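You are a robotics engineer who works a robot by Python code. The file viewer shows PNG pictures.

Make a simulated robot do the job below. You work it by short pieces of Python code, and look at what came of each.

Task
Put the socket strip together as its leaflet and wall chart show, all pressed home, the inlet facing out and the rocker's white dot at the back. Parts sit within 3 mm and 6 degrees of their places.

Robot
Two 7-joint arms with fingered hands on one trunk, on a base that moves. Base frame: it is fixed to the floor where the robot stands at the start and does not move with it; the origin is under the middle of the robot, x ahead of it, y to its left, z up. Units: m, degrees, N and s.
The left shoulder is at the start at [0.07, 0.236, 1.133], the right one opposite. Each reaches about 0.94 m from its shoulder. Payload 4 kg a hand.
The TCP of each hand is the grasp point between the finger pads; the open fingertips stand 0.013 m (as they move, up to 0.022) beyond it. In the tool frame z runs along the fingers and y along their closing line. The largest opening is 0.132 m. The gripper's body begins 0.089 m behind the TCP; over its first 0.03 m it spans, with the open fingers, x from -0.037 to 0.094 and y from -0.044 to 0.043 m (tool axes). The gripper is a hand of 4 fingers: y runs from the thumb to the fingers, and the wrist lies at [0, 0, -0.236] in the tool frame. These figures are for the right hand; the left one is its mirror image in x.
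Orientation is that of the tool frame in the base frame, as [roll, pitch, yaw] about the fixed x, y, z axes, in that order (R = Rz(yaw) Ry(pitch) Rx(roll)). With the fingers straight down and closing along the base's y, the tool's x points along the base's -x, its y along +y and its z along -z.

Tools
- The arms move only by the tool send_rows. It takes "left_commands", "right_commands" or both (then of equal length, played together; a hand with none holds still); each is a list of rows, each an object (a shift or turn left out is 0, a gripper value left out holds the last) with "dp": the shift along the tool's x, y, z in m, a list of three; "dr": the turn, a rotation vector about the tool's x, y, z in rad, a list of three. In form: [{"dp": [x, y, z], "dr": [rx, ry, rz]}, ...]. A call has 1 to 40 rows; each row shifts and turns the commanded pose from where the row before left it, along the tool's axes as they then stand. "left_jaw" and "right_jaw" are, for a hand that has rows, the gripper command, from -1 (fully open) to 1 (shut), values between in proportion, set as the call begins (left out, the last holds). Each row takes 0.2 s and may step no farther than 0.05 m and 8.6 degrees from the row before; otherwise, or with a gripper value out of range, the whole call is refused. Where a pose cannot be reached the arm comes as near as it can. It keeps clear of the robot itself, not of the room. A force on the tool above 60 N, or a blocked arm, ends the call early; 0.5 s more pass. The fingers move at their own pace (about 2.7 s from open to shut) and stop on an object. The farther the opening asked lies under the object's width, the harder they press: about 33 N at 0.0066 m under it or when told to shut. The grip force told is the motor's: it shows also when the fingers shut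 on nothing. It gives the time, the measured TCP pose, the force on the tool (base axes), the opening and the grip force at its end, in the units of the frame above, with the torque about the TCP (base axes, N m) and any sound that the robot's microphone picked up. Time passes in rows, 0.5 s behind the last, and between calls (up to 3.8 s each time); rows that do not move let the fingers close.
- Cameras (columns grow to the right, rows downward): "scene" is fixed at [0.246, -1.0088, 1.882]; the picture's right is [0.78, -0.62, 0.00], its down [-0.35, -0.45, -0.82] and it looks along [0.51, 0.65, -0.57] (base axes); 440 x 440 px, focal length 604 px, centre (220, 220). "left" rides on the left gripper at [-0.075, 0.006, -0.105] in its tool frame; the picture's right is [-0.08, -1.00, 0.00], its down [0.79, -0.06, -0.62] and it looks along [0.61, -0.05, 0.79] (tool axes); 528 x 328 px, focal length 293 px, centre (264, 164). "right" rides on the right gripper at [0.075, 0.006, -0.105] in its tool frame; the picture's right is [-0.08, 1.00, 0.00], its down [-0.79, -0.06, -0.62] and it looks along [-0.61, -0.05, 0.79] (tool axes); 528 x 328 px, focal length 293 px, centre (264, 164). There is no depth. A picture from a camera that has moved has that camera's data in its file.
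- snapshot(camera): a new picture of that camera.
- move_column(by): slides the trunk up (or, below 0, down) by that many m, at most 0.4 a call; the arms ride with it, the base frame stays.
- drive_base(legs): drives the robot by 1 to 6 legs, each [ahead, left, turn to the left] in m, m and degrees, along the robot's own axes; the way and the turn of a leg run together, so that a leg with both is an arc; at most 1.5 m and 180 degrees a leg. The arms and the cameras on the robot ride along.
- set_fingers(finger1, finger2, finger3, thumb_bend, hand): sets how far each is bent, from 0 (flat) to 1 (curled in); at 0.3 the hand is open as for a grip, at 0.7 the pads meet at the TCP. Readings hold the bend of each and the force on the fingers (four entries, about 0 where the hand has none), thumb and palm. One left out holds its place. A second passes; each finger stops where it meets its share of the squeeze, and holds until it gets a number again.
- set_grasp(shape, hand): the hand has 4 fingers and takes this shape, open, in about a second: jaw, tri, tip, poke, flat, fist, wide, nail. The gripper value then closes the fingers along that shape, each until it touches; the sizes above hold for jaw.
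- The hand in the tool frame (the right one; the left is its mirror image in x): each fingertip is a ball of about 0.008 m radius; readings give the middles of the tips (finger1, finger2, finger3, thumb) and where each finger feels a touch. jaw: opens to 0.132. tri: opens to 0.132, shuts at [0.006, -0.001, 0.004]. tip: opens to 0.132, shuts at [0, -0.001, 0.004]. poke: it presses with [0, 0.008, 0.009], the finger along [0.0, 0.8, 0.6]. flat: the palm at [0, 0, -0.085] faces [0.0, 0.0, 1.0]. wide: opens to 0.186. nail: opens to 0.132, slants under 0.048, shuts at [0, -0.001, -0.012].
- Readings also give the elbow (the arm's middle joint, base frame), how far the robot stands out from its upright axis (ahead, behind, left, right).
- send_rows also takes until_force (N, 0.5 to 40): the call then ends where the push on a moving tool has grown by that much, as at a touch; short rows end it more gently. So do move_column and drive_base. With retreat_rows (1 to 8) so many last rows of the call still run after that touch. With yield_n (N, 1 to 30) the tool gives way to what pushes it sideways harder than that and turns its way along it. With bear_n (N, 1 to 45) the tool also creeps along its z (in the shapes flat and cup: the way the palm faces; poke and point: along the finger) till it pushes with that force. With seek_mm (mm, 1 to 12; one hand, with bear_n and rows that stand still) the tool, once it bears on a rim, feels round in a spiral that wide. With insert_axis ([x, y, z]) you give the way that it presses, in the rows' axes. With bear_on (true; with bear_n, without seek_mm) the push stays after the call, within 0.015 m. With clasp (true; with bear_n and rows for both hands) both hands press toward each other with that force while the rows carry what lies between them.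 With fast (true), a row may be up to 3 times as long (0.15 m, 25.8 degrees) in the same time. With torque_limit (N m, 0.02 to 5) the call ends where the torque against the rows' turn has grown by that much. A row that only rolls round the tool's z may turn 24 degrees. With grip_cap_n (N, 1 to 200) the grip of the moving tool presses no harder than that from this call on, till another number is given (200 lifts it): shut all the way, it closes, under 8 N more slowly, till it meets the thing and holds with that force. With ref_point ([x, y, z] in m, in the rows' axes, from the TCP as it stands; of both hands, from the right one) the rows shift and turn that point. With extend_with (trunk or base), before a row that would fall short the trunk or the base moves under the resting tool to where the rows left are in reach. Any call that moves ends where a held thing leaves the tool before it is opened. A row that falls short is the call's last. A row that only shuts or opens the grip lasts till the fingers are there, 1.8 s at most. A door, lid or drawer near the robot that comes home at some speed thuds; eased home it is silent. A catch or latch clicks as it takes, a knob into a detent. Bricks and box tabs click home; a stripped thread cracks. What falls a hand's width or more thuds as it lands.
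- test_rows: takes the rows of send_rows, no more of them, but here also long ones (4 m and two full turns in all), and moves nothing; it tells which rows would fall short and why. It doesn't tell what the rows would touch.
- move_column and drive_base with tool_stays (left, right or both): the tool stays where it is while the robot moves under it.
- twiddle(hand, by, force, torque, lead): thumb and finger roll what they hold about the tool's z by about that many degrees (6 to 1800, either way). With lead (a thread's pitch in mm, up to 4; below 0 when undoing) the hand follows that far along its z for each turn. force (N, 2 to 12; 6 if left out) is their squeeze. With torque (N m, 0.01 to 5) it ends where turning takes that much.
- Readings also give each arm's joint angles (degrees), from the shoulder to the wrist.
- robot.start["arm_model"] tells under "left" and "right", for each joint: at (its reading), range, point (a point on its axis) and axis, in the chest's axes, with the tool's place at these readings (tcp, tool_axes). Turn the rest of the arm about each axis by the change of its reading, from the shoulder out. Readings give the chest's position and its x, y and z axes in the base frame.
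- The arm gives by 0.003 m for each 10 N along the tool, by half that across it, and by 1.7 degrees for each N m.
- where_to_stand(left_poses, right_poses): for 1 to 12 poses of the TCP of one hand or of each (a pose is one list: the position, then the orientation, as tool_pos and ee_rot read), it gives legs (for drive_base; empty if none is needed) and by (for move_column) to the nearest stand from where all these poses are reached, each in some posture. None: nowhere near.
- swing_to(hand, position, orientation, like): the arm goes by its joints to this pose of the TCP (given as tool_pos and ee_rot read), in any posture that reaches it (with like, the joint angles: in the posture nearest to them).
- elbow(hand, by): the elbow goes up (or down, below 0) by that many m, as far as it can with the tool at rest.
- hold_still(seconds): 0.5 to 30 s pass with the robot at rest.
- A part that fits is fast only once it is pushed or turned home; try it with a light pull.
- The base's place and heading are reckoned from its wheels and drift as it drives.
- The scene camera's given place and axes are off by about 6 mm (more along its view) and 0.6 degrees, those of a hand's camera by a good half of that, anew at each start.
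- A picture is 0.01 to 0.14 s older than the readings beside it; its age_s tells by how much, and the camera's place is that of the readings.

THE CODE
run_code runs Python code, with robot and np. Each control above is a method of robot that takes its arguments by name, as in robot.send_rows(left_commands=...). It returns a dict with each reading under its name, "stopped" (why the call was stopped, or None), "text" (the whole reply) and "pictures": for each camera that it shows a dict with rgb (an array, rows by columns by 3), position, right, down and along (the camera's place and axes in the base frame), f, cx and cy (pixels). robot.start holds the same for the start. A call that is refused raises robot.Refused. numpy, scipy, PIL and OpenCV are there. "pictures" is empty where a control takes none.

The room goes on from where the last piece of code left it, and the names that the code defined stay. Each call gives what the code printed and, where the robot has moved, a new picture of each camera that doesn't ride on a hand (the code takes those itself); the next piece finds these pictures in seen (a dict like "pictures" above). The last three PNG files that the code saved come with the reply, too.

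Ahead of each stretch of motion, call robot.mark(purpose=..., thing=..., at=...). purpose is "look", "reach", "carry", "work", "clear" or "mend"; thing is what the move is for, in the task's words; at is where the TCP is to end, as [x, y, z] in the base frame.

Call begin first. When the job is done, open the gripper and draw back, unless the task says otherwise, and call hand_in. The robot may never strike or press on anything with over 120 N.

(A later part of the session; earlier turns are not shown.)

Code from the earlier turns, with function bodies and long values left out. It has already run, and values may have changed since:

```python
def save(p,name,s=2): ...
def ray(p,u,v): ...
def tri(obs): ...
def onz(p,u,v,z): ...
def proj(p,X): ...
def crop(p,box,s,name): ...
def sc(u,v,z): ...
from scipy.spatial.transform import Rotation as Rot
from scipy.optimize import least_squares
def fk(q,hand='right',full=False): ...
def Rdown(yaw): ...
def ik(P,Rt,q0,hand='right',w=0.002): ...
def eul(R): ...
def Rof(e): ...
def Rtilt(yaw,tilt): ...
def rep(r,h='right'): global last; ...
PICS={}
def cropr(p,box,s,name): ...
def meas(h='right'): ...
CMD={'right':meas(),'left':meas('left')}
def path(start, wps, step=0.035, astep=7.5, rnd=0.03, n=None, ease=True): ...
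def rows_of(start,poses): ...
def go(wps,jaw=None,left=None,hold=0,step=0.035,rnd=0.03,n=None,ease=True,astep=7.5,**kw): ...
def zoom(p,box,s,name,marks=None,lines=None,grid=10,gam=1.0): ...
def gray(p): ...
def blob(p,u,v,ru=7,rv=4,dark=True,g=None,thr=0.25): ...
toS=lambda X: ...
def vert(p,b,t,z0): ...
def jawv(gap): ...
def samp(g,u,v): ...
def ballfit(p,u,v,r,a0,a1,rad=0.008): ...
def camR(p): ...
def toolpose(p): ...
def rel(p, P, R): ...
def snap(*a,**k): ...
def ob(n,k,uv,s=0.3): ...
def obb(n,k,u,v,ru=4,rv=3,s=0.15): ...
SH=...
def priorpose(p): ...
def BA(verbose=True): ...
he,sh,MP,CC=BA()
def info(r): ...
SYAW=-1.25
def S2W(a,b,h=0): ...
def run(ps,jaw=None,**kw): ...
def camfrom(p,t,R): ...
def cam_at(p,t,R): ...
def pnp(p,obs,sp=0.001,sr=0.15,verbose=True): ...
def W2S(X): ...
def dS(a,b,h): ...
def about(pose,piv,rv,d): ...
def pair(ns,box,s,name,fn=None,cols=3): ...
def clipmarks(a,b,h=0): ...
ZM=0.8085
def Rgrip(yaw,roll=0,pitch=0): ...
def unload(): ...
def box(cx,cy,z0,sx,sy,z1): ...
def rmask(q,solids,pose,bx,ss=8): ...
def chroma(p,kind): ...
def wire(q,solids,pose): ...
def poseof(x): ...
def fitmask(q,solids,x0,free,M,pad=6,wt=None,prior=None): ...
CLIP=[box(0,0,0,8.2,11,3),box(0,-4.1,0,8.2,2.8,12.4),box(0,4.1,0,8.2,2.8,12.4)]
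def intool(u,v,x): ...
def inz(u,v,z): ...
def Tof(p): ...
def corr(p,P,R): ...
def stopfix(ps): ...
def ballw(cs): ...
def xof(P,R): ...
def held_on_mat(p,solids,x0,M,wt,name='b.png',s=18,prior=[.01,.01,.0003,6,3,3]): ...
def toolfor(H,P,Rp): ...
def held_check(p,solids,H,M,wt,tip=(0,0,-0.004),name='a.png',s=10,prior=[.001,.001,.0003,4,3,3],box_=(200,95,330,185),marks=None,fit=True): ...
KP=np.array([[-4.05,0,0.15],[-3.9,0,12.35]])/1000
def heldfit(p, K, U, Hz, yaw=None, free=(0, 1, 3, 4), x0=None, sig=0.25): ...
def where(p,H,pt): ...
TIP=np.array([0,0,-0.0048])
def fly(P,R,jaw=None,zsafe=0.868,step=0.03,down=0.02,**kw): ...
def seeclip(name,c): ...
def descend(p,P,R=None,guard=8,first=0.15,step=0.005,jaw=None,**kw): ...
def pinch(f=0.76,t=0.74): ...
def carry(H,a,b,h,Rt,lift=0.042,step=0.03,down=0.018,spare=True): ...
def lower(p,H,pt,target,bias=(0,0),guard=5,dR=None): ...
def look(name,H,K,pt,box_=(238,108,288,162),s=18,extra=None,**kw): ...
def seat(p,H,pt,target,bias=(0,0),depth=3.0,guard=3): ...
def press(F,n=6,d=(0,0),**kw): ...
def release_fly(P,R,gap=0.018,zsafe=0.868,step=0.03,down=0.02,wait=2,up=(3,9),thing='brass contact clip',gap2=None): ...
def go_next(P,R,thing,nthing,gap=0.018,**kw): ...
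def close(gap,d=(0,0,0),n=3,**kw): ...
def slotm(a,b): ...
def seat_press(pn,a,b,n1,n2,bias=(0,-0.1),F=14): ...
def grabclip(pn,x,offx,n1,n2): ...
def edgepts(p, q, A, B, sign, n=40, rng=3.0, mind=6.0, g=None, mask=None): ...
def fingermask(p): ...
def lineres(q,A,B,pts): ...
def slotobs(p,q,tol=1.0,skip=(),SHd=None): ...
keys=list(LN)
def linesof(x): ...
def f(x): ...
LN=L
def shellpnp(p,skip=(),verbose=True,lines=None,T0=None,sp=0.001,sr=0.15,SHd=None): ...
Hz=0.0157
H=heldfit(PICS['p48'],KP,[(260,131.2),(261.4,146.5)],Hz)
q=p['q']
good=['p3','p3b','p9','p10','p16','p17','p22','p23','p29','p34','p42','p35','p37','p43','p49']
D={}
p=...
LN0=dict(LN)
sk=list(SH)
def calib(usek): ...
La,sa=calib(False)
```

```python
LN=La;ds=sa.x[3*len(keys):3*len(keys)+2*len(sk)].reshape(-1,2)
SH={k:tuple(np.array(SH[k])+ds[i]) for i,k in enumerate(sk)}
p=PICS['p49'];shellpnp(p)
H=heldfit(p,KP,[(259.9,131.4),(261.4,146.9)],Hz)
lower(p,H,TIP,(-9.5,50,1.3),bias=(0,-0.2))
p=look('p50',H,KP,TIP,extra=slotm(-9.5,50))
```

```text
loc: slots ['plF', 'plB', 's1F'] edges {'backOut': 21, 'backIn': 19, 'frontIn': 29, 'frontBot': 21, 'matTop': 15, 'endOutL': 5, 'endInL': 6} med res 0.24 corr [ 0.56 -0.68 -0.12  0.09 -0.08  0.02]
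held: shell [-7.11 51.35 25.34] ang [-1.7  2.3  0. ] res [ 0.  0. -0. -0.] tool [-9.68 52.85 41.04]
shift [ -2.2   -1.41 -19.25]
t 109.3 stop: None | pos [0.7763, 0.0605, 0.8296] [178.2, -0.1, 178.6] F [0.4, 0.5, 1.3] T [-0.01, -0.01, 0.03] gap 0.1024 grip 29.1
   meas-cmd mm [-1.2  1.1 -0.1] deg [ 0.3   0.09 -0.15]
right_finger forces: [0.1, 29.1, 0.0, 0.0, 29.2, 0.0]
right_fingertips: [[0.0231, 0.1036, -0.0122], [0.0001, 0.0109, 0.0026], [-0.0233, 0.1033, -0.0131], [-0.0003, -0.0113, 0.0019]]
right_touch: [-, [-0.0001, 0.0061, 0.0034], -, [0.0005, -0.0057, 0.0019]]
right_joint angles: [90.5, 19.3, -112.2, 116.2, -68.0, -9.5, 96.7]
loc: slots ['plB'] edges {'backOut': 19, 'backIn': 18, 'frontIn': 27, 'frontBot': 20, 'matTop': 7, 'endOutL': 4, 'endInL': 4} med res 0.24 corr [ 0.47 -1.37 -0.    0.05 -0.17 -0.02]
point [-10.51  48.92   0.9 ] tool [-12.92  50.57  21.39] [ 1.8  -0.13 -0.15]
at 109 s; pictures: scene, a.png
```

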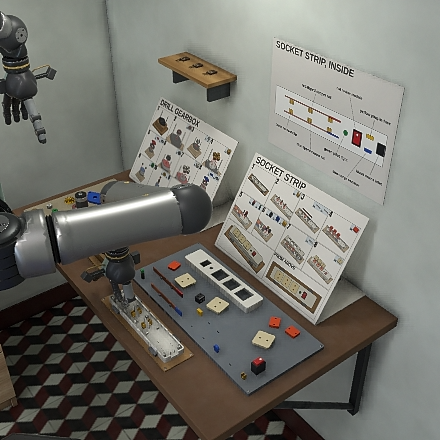

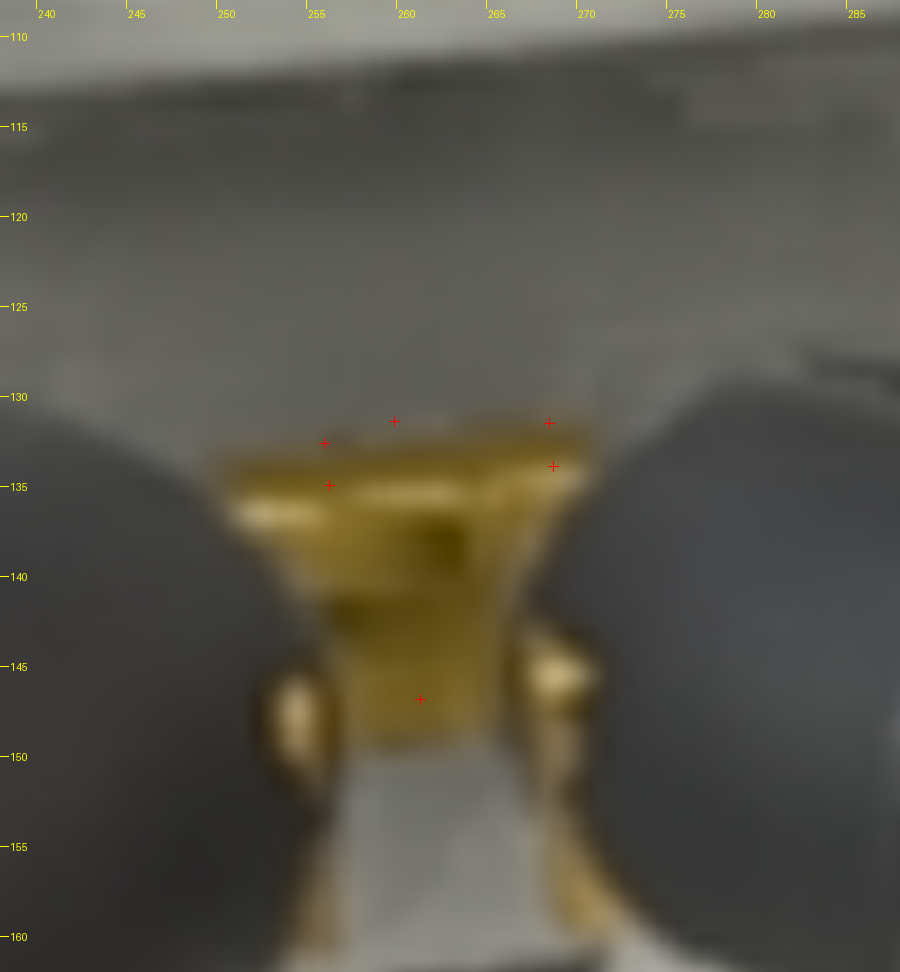

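```python
p=PICS['p50'];H=heldfit(p,KP,[(260.1,132.5),(261.4,146.5)],Hz);print(where(p,H,TIP))
robot.mark(purpose='work',thing='brass contact clip',at=list(S2W(-11.8,51.5,16)))
P0,R0_=CMD['right'];run([(P0+dS(0.6,0.6,-0.3),R0_),(P0+dS(0.6,0.6,-1.0),R0_)])
r=press(14,n=7)
p=look('p51',H,KP,TIP,extra=clipmarks(-9.5,50))
```

```text
held: shell [-9.55 49.09  5.69] ang [-1.6 -1.5  0. ] res [ 0. -0. -0.  0.] tool [-12.92  50.57  21.39]
[-9.4276 48.9575  0.8961]
t 110.0 stop: None | pos [0.7785, 0.0593, 0.8304] [178.3, 0.0, 178.5] F [-0.3, -1.2, 3.8] T [-0.05, -0.02, 0.03] gap 0.1027 grip 30.0
   meas-cmd mm [ 0.4 -0.7  1.7] deg [ 0.2  -0.   -0.25]
t 111.5 stop: None | pos [0.7783, 0.0602, 0.8248] [178.2, 0.1, 178.5] F [-1.2, -1.8, 12.6] T [0.05, 0.02, 0.02] gap 0.1013 grip 35.5
   meas-cmd mm [ 0.2  0.2 -3.9] deg [ 0.3  -0.11 -0.25]
right_mean force: [-0.6, -0.44, 8.5]
right_finger forces: [0.0, 37.3, 0.0, 0.1, 33.7, 0.1]
right_fingertips: [[0.0231, 0.1036, -0.0122], [0.0003, 0.011, 0.0033], [-0.0233, 0.1033, -0.0131], [0.0002, -0.0099, 0.001]]
right_touch: [-, [-0.0001, 0.0072, 0.0056], -, [-0.0003, -0.0054, 0.0025]]
right_joint angles: [89.7, 19.0, -112.5, 115.2, -67.6, -10.0, 96.0]
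heard: snap
loc: slots [] edges {'backOut': 19, 'backIn': 16, 'frontIn': 26, 'frontBot': 18, 'endOutL': 4} med res 0.22 corr [ 0.58  0.11 -1.15  0.14 -0.22  0.04]
point [-8.74 50.67 -5.45] tool [-12.29  52.24  15.04] [ 1.93 -0.3  -0.16]
at 112 s; pictures: scene, a.png
```

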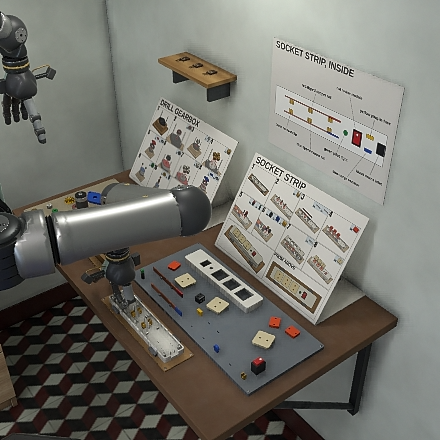

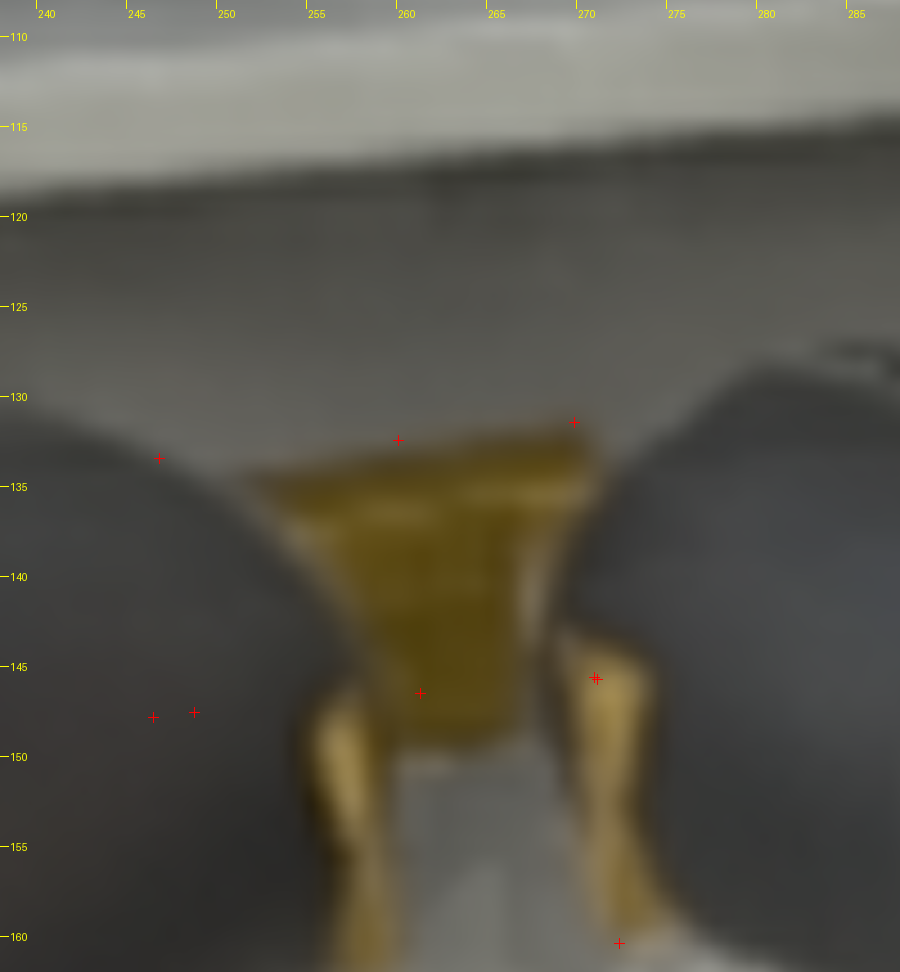

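```python
p=PICS['p46'];x6,e,bx=fitmask(p['q'],CLIP,[0.869,-0.318,ZM,0,0,-1.3],[0,1],chroma(p,'gold'),pad=5);print(x6,e)
OFF=np.array([0.002,0.0015,0.0])
go_next([x6[0],x6[1]+0.0013,0.843],Rgrip(-1.3,2),'brass contact clip','brass contact clip',step=0.04,zsafe=0.872)
x=seeclip('p52',x6[:2])
```

```text
[ 0.8694 -0.3183  0.8085  0.      0.     -1.3   ] 0.10023215413093567
t 116.1 stop: None | pos [0.8702, -0.3163, 0.8418] [178.3, 0.0, 178.5] F [-0.1, 0.0, 0.5] T [0.01, 0.01, 0.01] gap 0.0179 grip 0.0
   meas-cmd mm [-1.2 -0.8 -1.2] deg [-0.3   0.01 -0.2 ]
right_finger forces: [0.1, 0.0, 0.0, 0.0, 0.0, 0.1]
right_fingertips: [[0.0227, 0.1006, -0.011], [0.0001, 0.0163, 0.0057], [-0.0232, 0.1026, -0.012], [-0.0002, -0.0178, 0.003]]
right_joint angles: [100.7, 65.2, -122.7, 98.2, -65.6, 2.6, 33.9]
clip [ 0.869  -0.3167  0.8085  0.      0.     -0.928 ] 0.098 tool-clip mm [ 0.9275  0.8416 32.5684]
at 116 s; pictures: scene, p52.png, a.png
```

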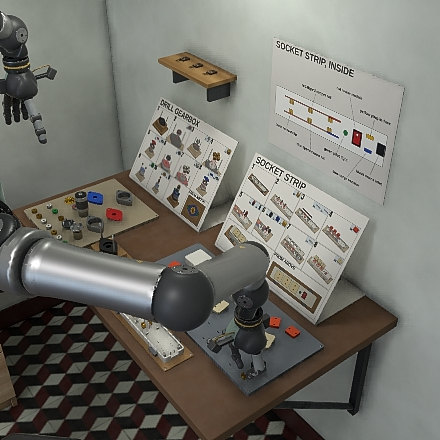

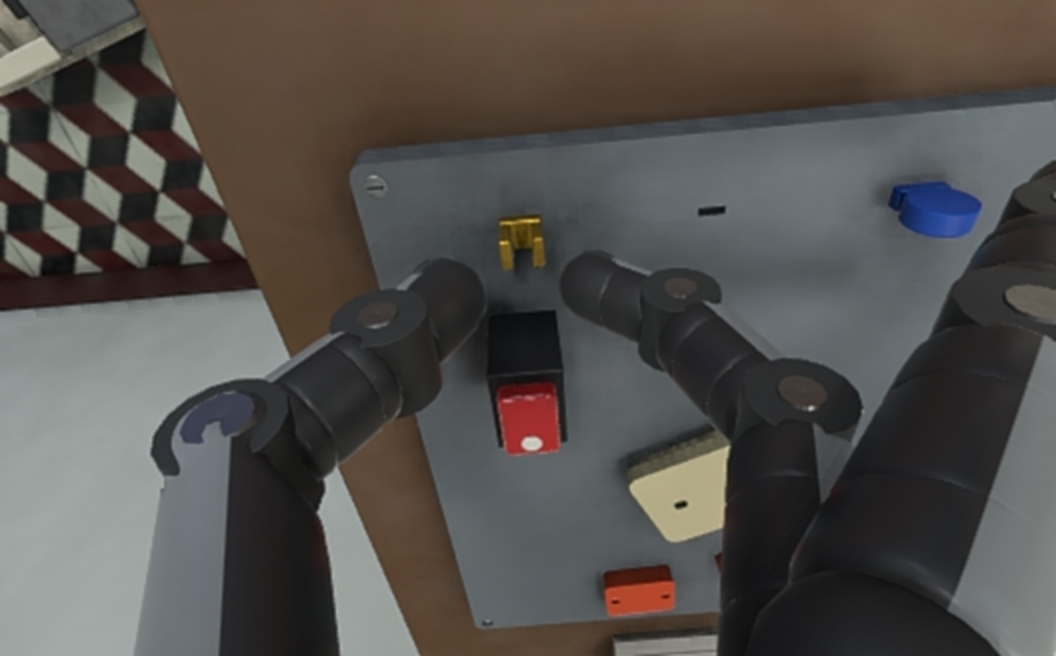

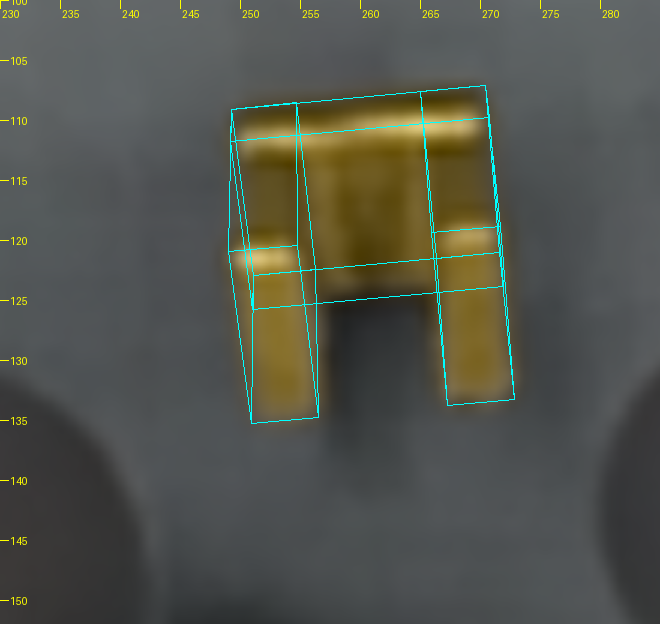

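```python
print('rocker front bottom',onz(PICS['p52']['q'],261,155.7,ZM))
grabclip('p52',x,0.0,'p53','p54')
```

```text
rocker front bottom [ 0.8952 -0.3194  0.8085]
t 117.6 stop: None | pos [0.8683, -0.3149, 0.8245] [178.3, 0.0, 178.5] F [-0.3, -0.2, 1.3] T [-0.05, 0.02, -0.01] gap 0.018 grip 0.0
   meas-cmd mm [-2.  -0.4 -2.1] deg [-0.3   0.01 -0.2 ]
right_finger forces: [0.0, 0.0, 0.0, 0.0, 0.9, 0.0]
right_fingertips: [[0.0227, 0.1006, -0.011], [0.0001, 0.0163, 0.0057], [-0.0232, 0.1026, -0.012], [-0.0002, -0.0178, 0.003]]
right_touch: [-, -, -, [-0.0004, -0.0201, 0.0142]]
right_joint angles: [98.4, 64.7, -122.8, 97.5, -63.5, 1.8, 33.8]
tool-clip mm [-0.4118  2.2112 16.3724]
t 119.3 stop: None | pos [0.8685, -0.3148, 0.8248] [178.3, 0.0, 178.5] F [-0.4, 0.1, -0.1] T [0.01, -0.01, -0.04] gap 0.0098 grip 27.1
   meas-cmd mm [-1.8  0.4 -1.4] deg [-0.3   0.01 -0.2 ]
right_mean force: [0.08, 0.01, 0.04]
right_finger forces: [0.1, 24.6, 0.0, 0.0, 24.6, 0.0]
right_fingertips: [[0.0225, 0.0842, 0.0009], [-0.0006, 0.0098, 0.0038], [-0.0235, 0.0863, 0.0003], [-0.0003, -0.0122, 0.0019]]
right_touch: [-, [-0.0006, 0.005, 0.0038], -, [0.0001, -0.0056, 0.0031]]
right_joint angles: [98.5, 64.7, -122.8, 97.5, -63.5, 1.8, 33.8]
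[0.21, 0.7, 0.17, 0.67]
height over mat 0.016629151525566543
at 119 s; pictures: scene, a.png
```

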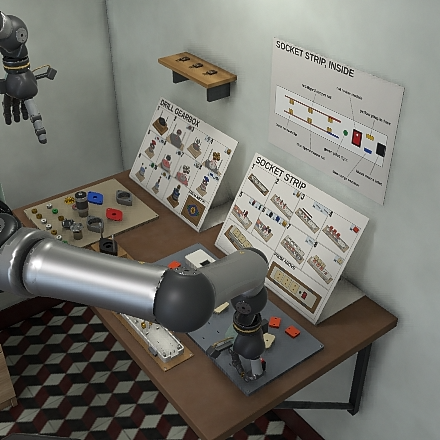

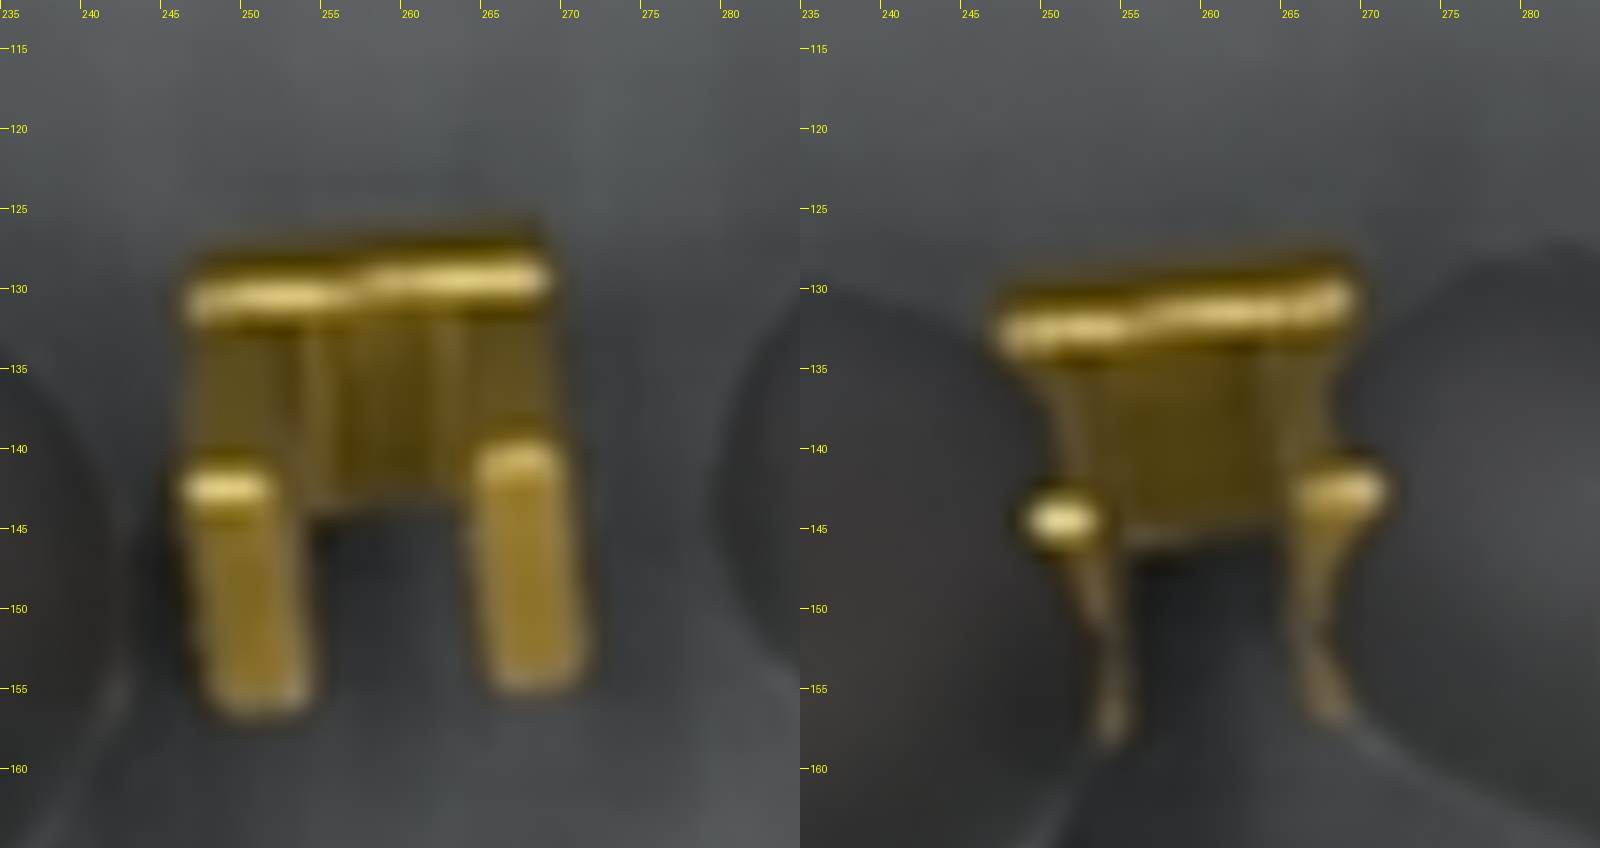

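```python
Hz=0.0162
H=heldfit(PICS['p54'],KP,[(258.2,128.4),(260.1,143.5)],Hz);print(H[0])
OFF=np.array([0.0015,0.0,0.0015])
robot.mark(purpose='carry',thing='brass contact clip',at=list(S2W(9,52,16)))
carry(H,9.5,50,25,Rgrip(SYAW,2),lift=0.05,step=0.04)
p=look('p55',H,KP,TIP,box_=(228,65,298,160),s=12,extra=clipmarks(-9.5,50))
save(p,'b.png',3)
```

```text
held: shell [  87.47 -323.48    0.13] ang [-2.8  1.9  0. ] res [ 0.  0. -0. -0.] tool [  86.34 -321.3    16.33]
[-0.0011 -0.0027  0.0161]
t 123.6 stop: None | pos [0.7999, 0.0588, 0.8501] [177.7, -0.2, 178.5] F [-0.2, -0.9, 0.2] T [0.02, -0.01, 0.02] gap 0.0099 grip 27.3
   meas-cmd mm [-0.2 -0.9 -1.4] deg [ 0.3   0.19 -0.25]
right_finger forces: [0.0, 25.3, 0.0, 0.0, 25.3, 0.0]
right_fingertips: [[0.0224, 0.0781, 0.0038], [-0.0006, 0.0098, 0.0038], [-0.0228, 0.0803, 0.0034], [-0.0003, -0.0122, 0.0019]]
right_touch: [-, [0.0006, 0.0048, 0.0046], -, [-0.0005, -0.0056, 0.0018]]
right_joint angles: [92.3, 20.5, -110.1, 113.9, -69.1, -5.9, 93.7]
t 124.5 stop: None | pos [0.7995, 0.0593, 0.8504] [177.7, -0.2, 178.5] F [0.6, -0.1, 0.3] T [-0.01, 0.04, 0.0] gap 0.1035 grip 25.0
right_mean force: [-0.31, -0.11, -0.18]
right_finger forces: [0.0, 25.2, 0.1, 0.1, 25.3, 0.0]
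right_fingertips: [[0.0224, 0.1032, -0.0133], [-0.0006, 0.0098, 0.0038], [-0.0233, 0.1008, -0.0094], [-0.0003, -0.0122, 0.0019]]
right_touch: [-, [0.0, 0.0044, 0.0041], -, [-0.0001, -0.0055, 0.0027]]
right_joint angles: [92.3, 20.4, -110.1, 114.0, -69.1, -5.8, 93.9]
loc: slots ['s1B'] edges {'backOut': 21, 'backIn': 21, 'frontIn': 27, 'frontBot': 19, 'matTop': 17, 'endOutL': 8, 'endInL': 8} med res 0.24 corr [ 0.09 -0.31 -0.43  0.1   0.03  0.11]
point [10.65 49.22 20.76] tool [ 9.73 51.43 41.77] [ 2.35  0.19 -0.12]
at 125 s; pictures: scene, a.png, b.png
```

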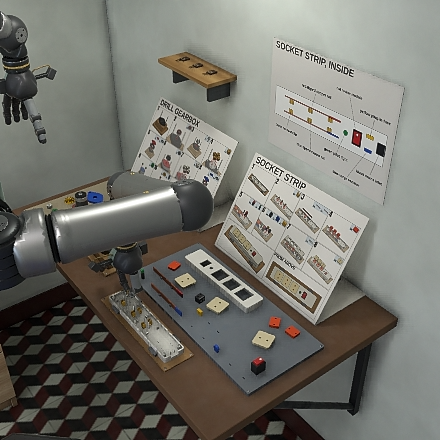

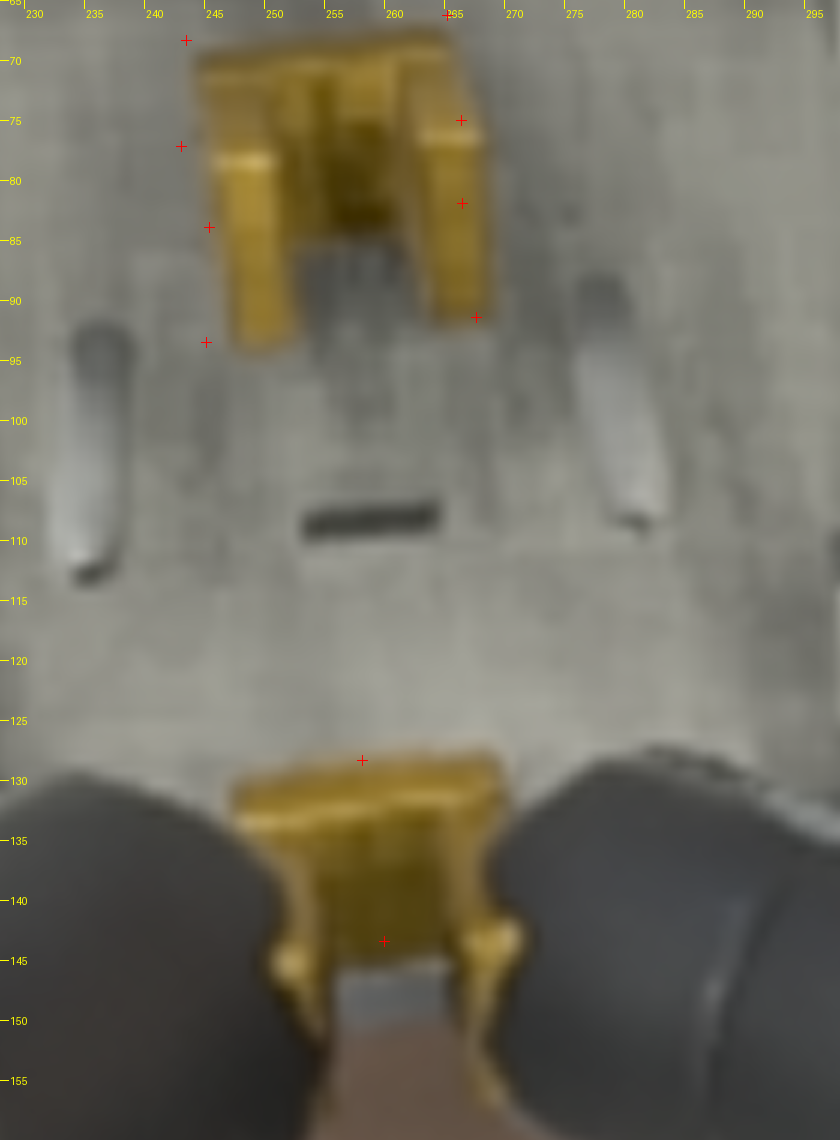

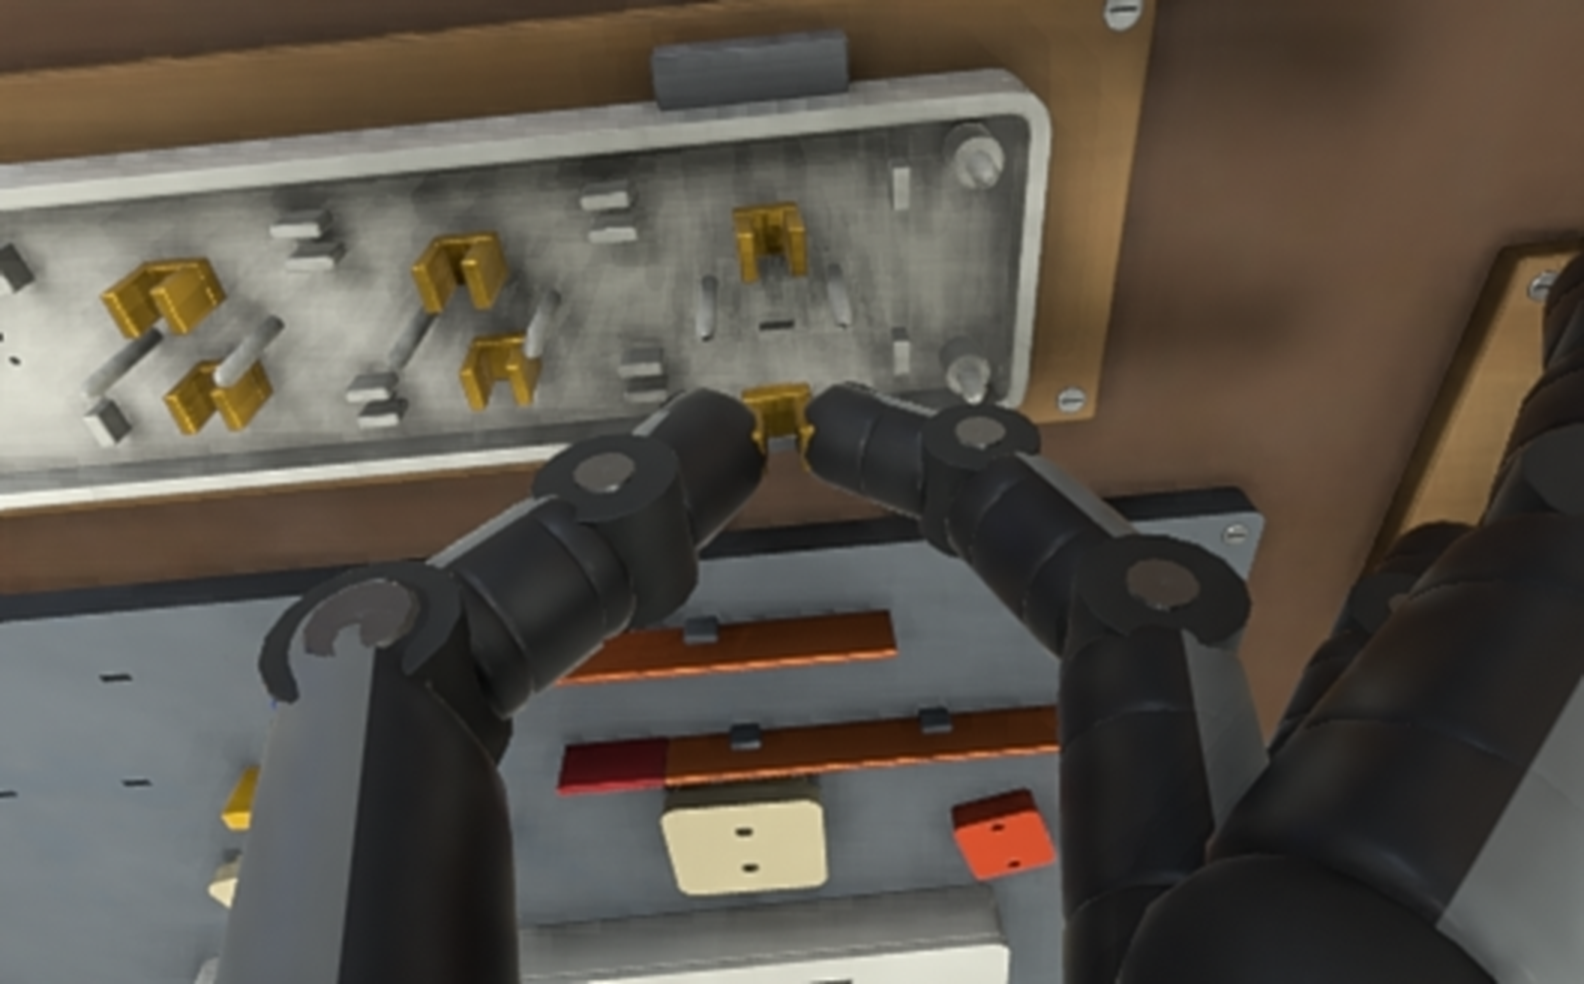

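```python
p=PICS['p55'];H=heldfit(p,KP,[(258.3,128.6),(260.4,144.2)],Hz)
lower(p,H,TIP,(9.5,50,1.2),bias=(0.1,0.3))
p=look('p56',H,KP,TIP,extra=slotm(9.5,50))
```

```text
held: shell [10.87 49.44 25.57] ang [-2.5  3.3  0. ] res [ 0.  0. -0. -0.] tool [ 9.73 51.43 41.77]
shift [ -1.     1.07 -19.59]
t 126.1 stop: None | pos [0.7985, 0.0604, 0.8314] [178.1, -0.1, 178.4] F [0.6, 0.1, 0.8] T [0.01, 0.0, 0.04] gap 0.1037 grip 25.8
   meas-cmd mm [-0.6 -0.4 -0.5] deg [-0.1   0.1  -0.35]
right_finger forces: [0.0, 25.9, 0.0, 0.0, 26.2, 0.1]
right_fingertips: [[0.022, 0.1043, -0.0137], [-0.0006, 0.0098, 0.0038], [-0.0229, 0.1053, -0.015], [-0.0003, -0.0122, 0.0019]]
right_touch: [-, [-0.0001, 0.0049, 0.004], -, [-0.0006, -0.0061, 0.0011]]
right_joint angles: [90.2, 19.6, -111.3, 112.2, -68.1, -7.9, 92.9]
loc: slots [] edges {'backOut': 17, 'backIn': 17, 'frontIn': 24, 'frontBot': 17, 'matTop': 8, 'endOutL': 8, 'endInL': 8} med res 0.24 corr [ 0.31 -0.28 -0.8   0.06 -0.16  0.11]
point [ 9.96 49.98  1.11] tool [ 8.99 52.32 22.08] [ 1.99 -0.11 -0.16]
at 126 s; pictures: scene, a.png
```

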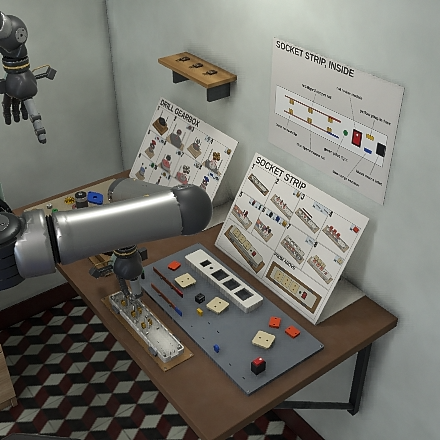

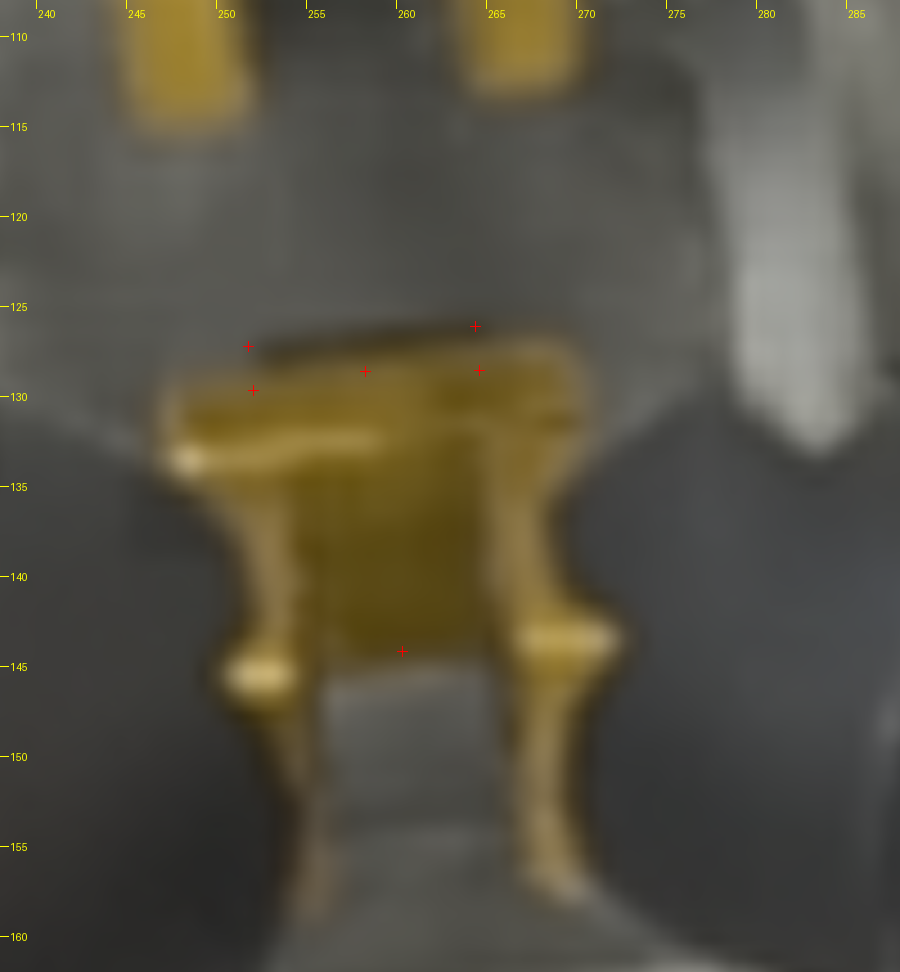

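```python
robot.mark(purpose='work',thing='brass contact clip',at=list(S2W(8.6,51.5,16)))
P0,R0_=CMD['right'];run([(P0+dS(-0.2,0,-1.0),R0_),(P0+dS(-0.2,0,-2.2),R0_)])
r=press(14,n=7,d=(-0.6,-1.4))
p=look('p57',H,KP,TIP,extra=clipmarks(9.5,50))
```

```text
t 126.7 stop: None | pos [0.7979, 0.0592, 0.83] [177.9, 0.0, 178.5] F [1.1, 0.5, 3.5] T [-0.02, 0.04, 0.0] gap 0.1037 grip 27.2
   meas-cmd mm [-1.  -1.6  0.3] deg [ 0.1  -0.   -0.25]
t 128.5 stop: None | pos [0.7982, 0.06, 0.8239] [178.0, 0.0, 178.4] F [-0.1, -1.1, 14.7] T [-0.07, 0.03, 0.01] gap 0.1027 grip 32.7
   meas-cmd mm [-0.1  0.6 -5.8] deg [ 0.   -0.   -0.35]
right_mean force: [0.9, 0.12, 10.8]
right_finger forces: [0.1, 30.8, 0.1, 0.1, 35.3, 0.0]
right_fingertips: [[0.022, 0.1043, -0.0137], [-0.0006, 0.0098, 0.0038], [-0.0232, 0.1034, -0.0137], [-0.0003, -0.0111, 0.001]]
right_touch: [-, [-0.0003, 0.0064, 0.004], -, [-0.0001, -0.0064, 0.0033]]
right_joint angles: [89.4, 19.6, -111.7, 111.6, -67.7, -8.6, 92.3]
heard: snap
loc: slots [] edges {'backOut': 16, 'backIn': 17, 'frontIn': 24, 'frontBot': 16, 'endOutL': 7, 'endInL': 7} med res 0.22 corr [ 0.45 -0.24  0.06  0.12 -0.26  0.07]
point [ 9.57 49.3  -5.31] tool [ 8.55 51.6  15.66] [ 2.1  -0.23 -0.21]
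at 129 s; pictures: scene, a.png
```

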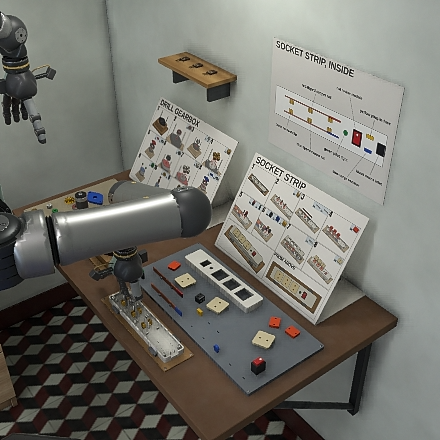

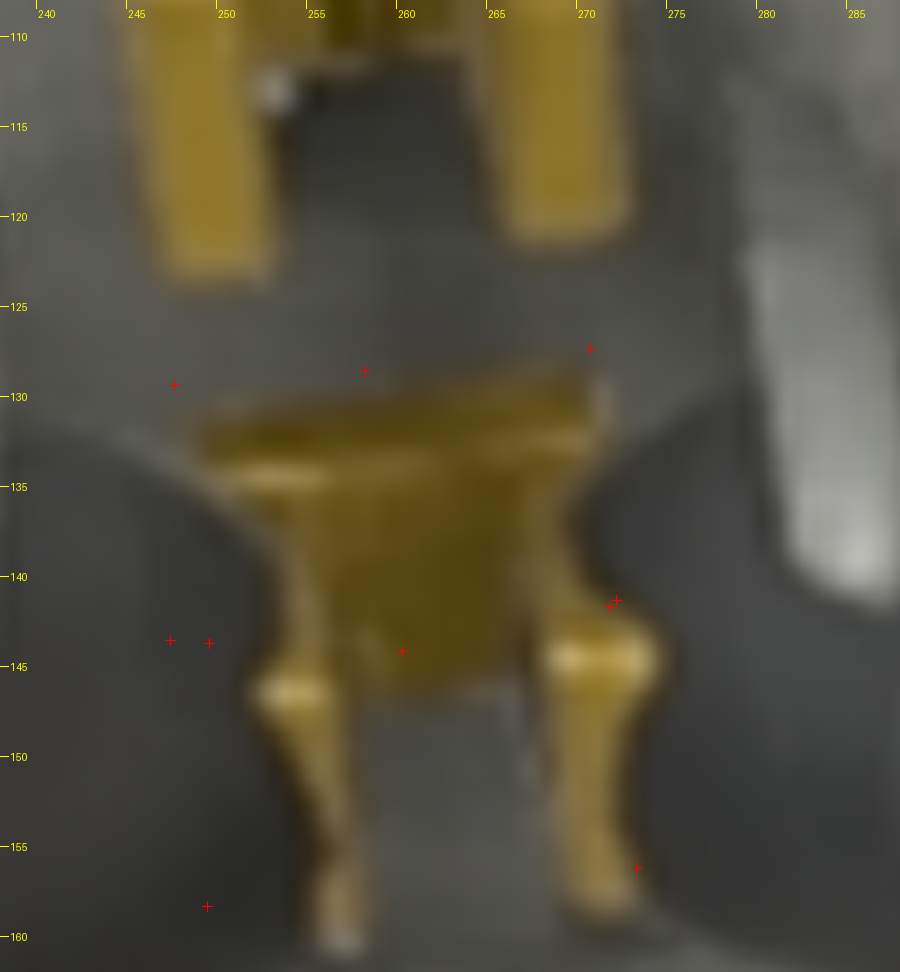

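```python
p2=PICS['p2'];p2['T']=(CC['p2'][2],CC['p2'][3]);p2['q']=cam_at(p2,*p2['T'])
zoom(p2,(265,5,505,85),6,'a.png',gam=.8)
zoom(PICS['p55'],(170,190,370,275),8,'b.png',gam=.8)
zoom(PICS['p5'],(340,100,480,155),10,'c.png',gam=.8)
for P,yw in [(S2W(-15.5,-25,22),90),(S2W(15.5,25,22),-90),(S2W(15.5,-25,22),-90),((0.918,0.082,0.828),-90),((0.877,-0.015,0.828),90)]:
    R=Rgrip(SYAW+yw,3);ps=path(CMD['right'],[(np.array(P)+[0,0,0.04],R),(np.array(P),R)],step=0.04)
    print(np.round(P,3),yw,robot.test_rows(right_commands=rows_of(CMD['right'],ps))['text'].split('\n')[:-1])
```

```text
[ 0.773 -0.017  0.831] 90 ['every row is in reach']
[0.805 0.032 0.831] -90 ['right hand would fall short: row 13, 14 (row 13: joint 5, 7 at its end (1 is at the shoulder); short by 0.002 m and 3.0 degrees; another posture of the arm reaches the last pose; with extend_with the robot looks for a place from which the rows are in reach)']
[ 0.804 -0.018  0.831] -90 ['right hand would fall short: row 14 (row 14: joint 5, 7 at its end (1 is at the shoulder); short by 0.004 m and 5.0 degrees; another posture of the arm reaches the last pose; with extend_with the robot looks for a place from which the rows are in reach)']
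[0.918 0.082 0.828] -90 ['every row is in reach']
[ 0.877 -0.015  0.828] 90 ['every row is in reach']
at 129 s; pictures: scene, a.png, b.png, c.png
```

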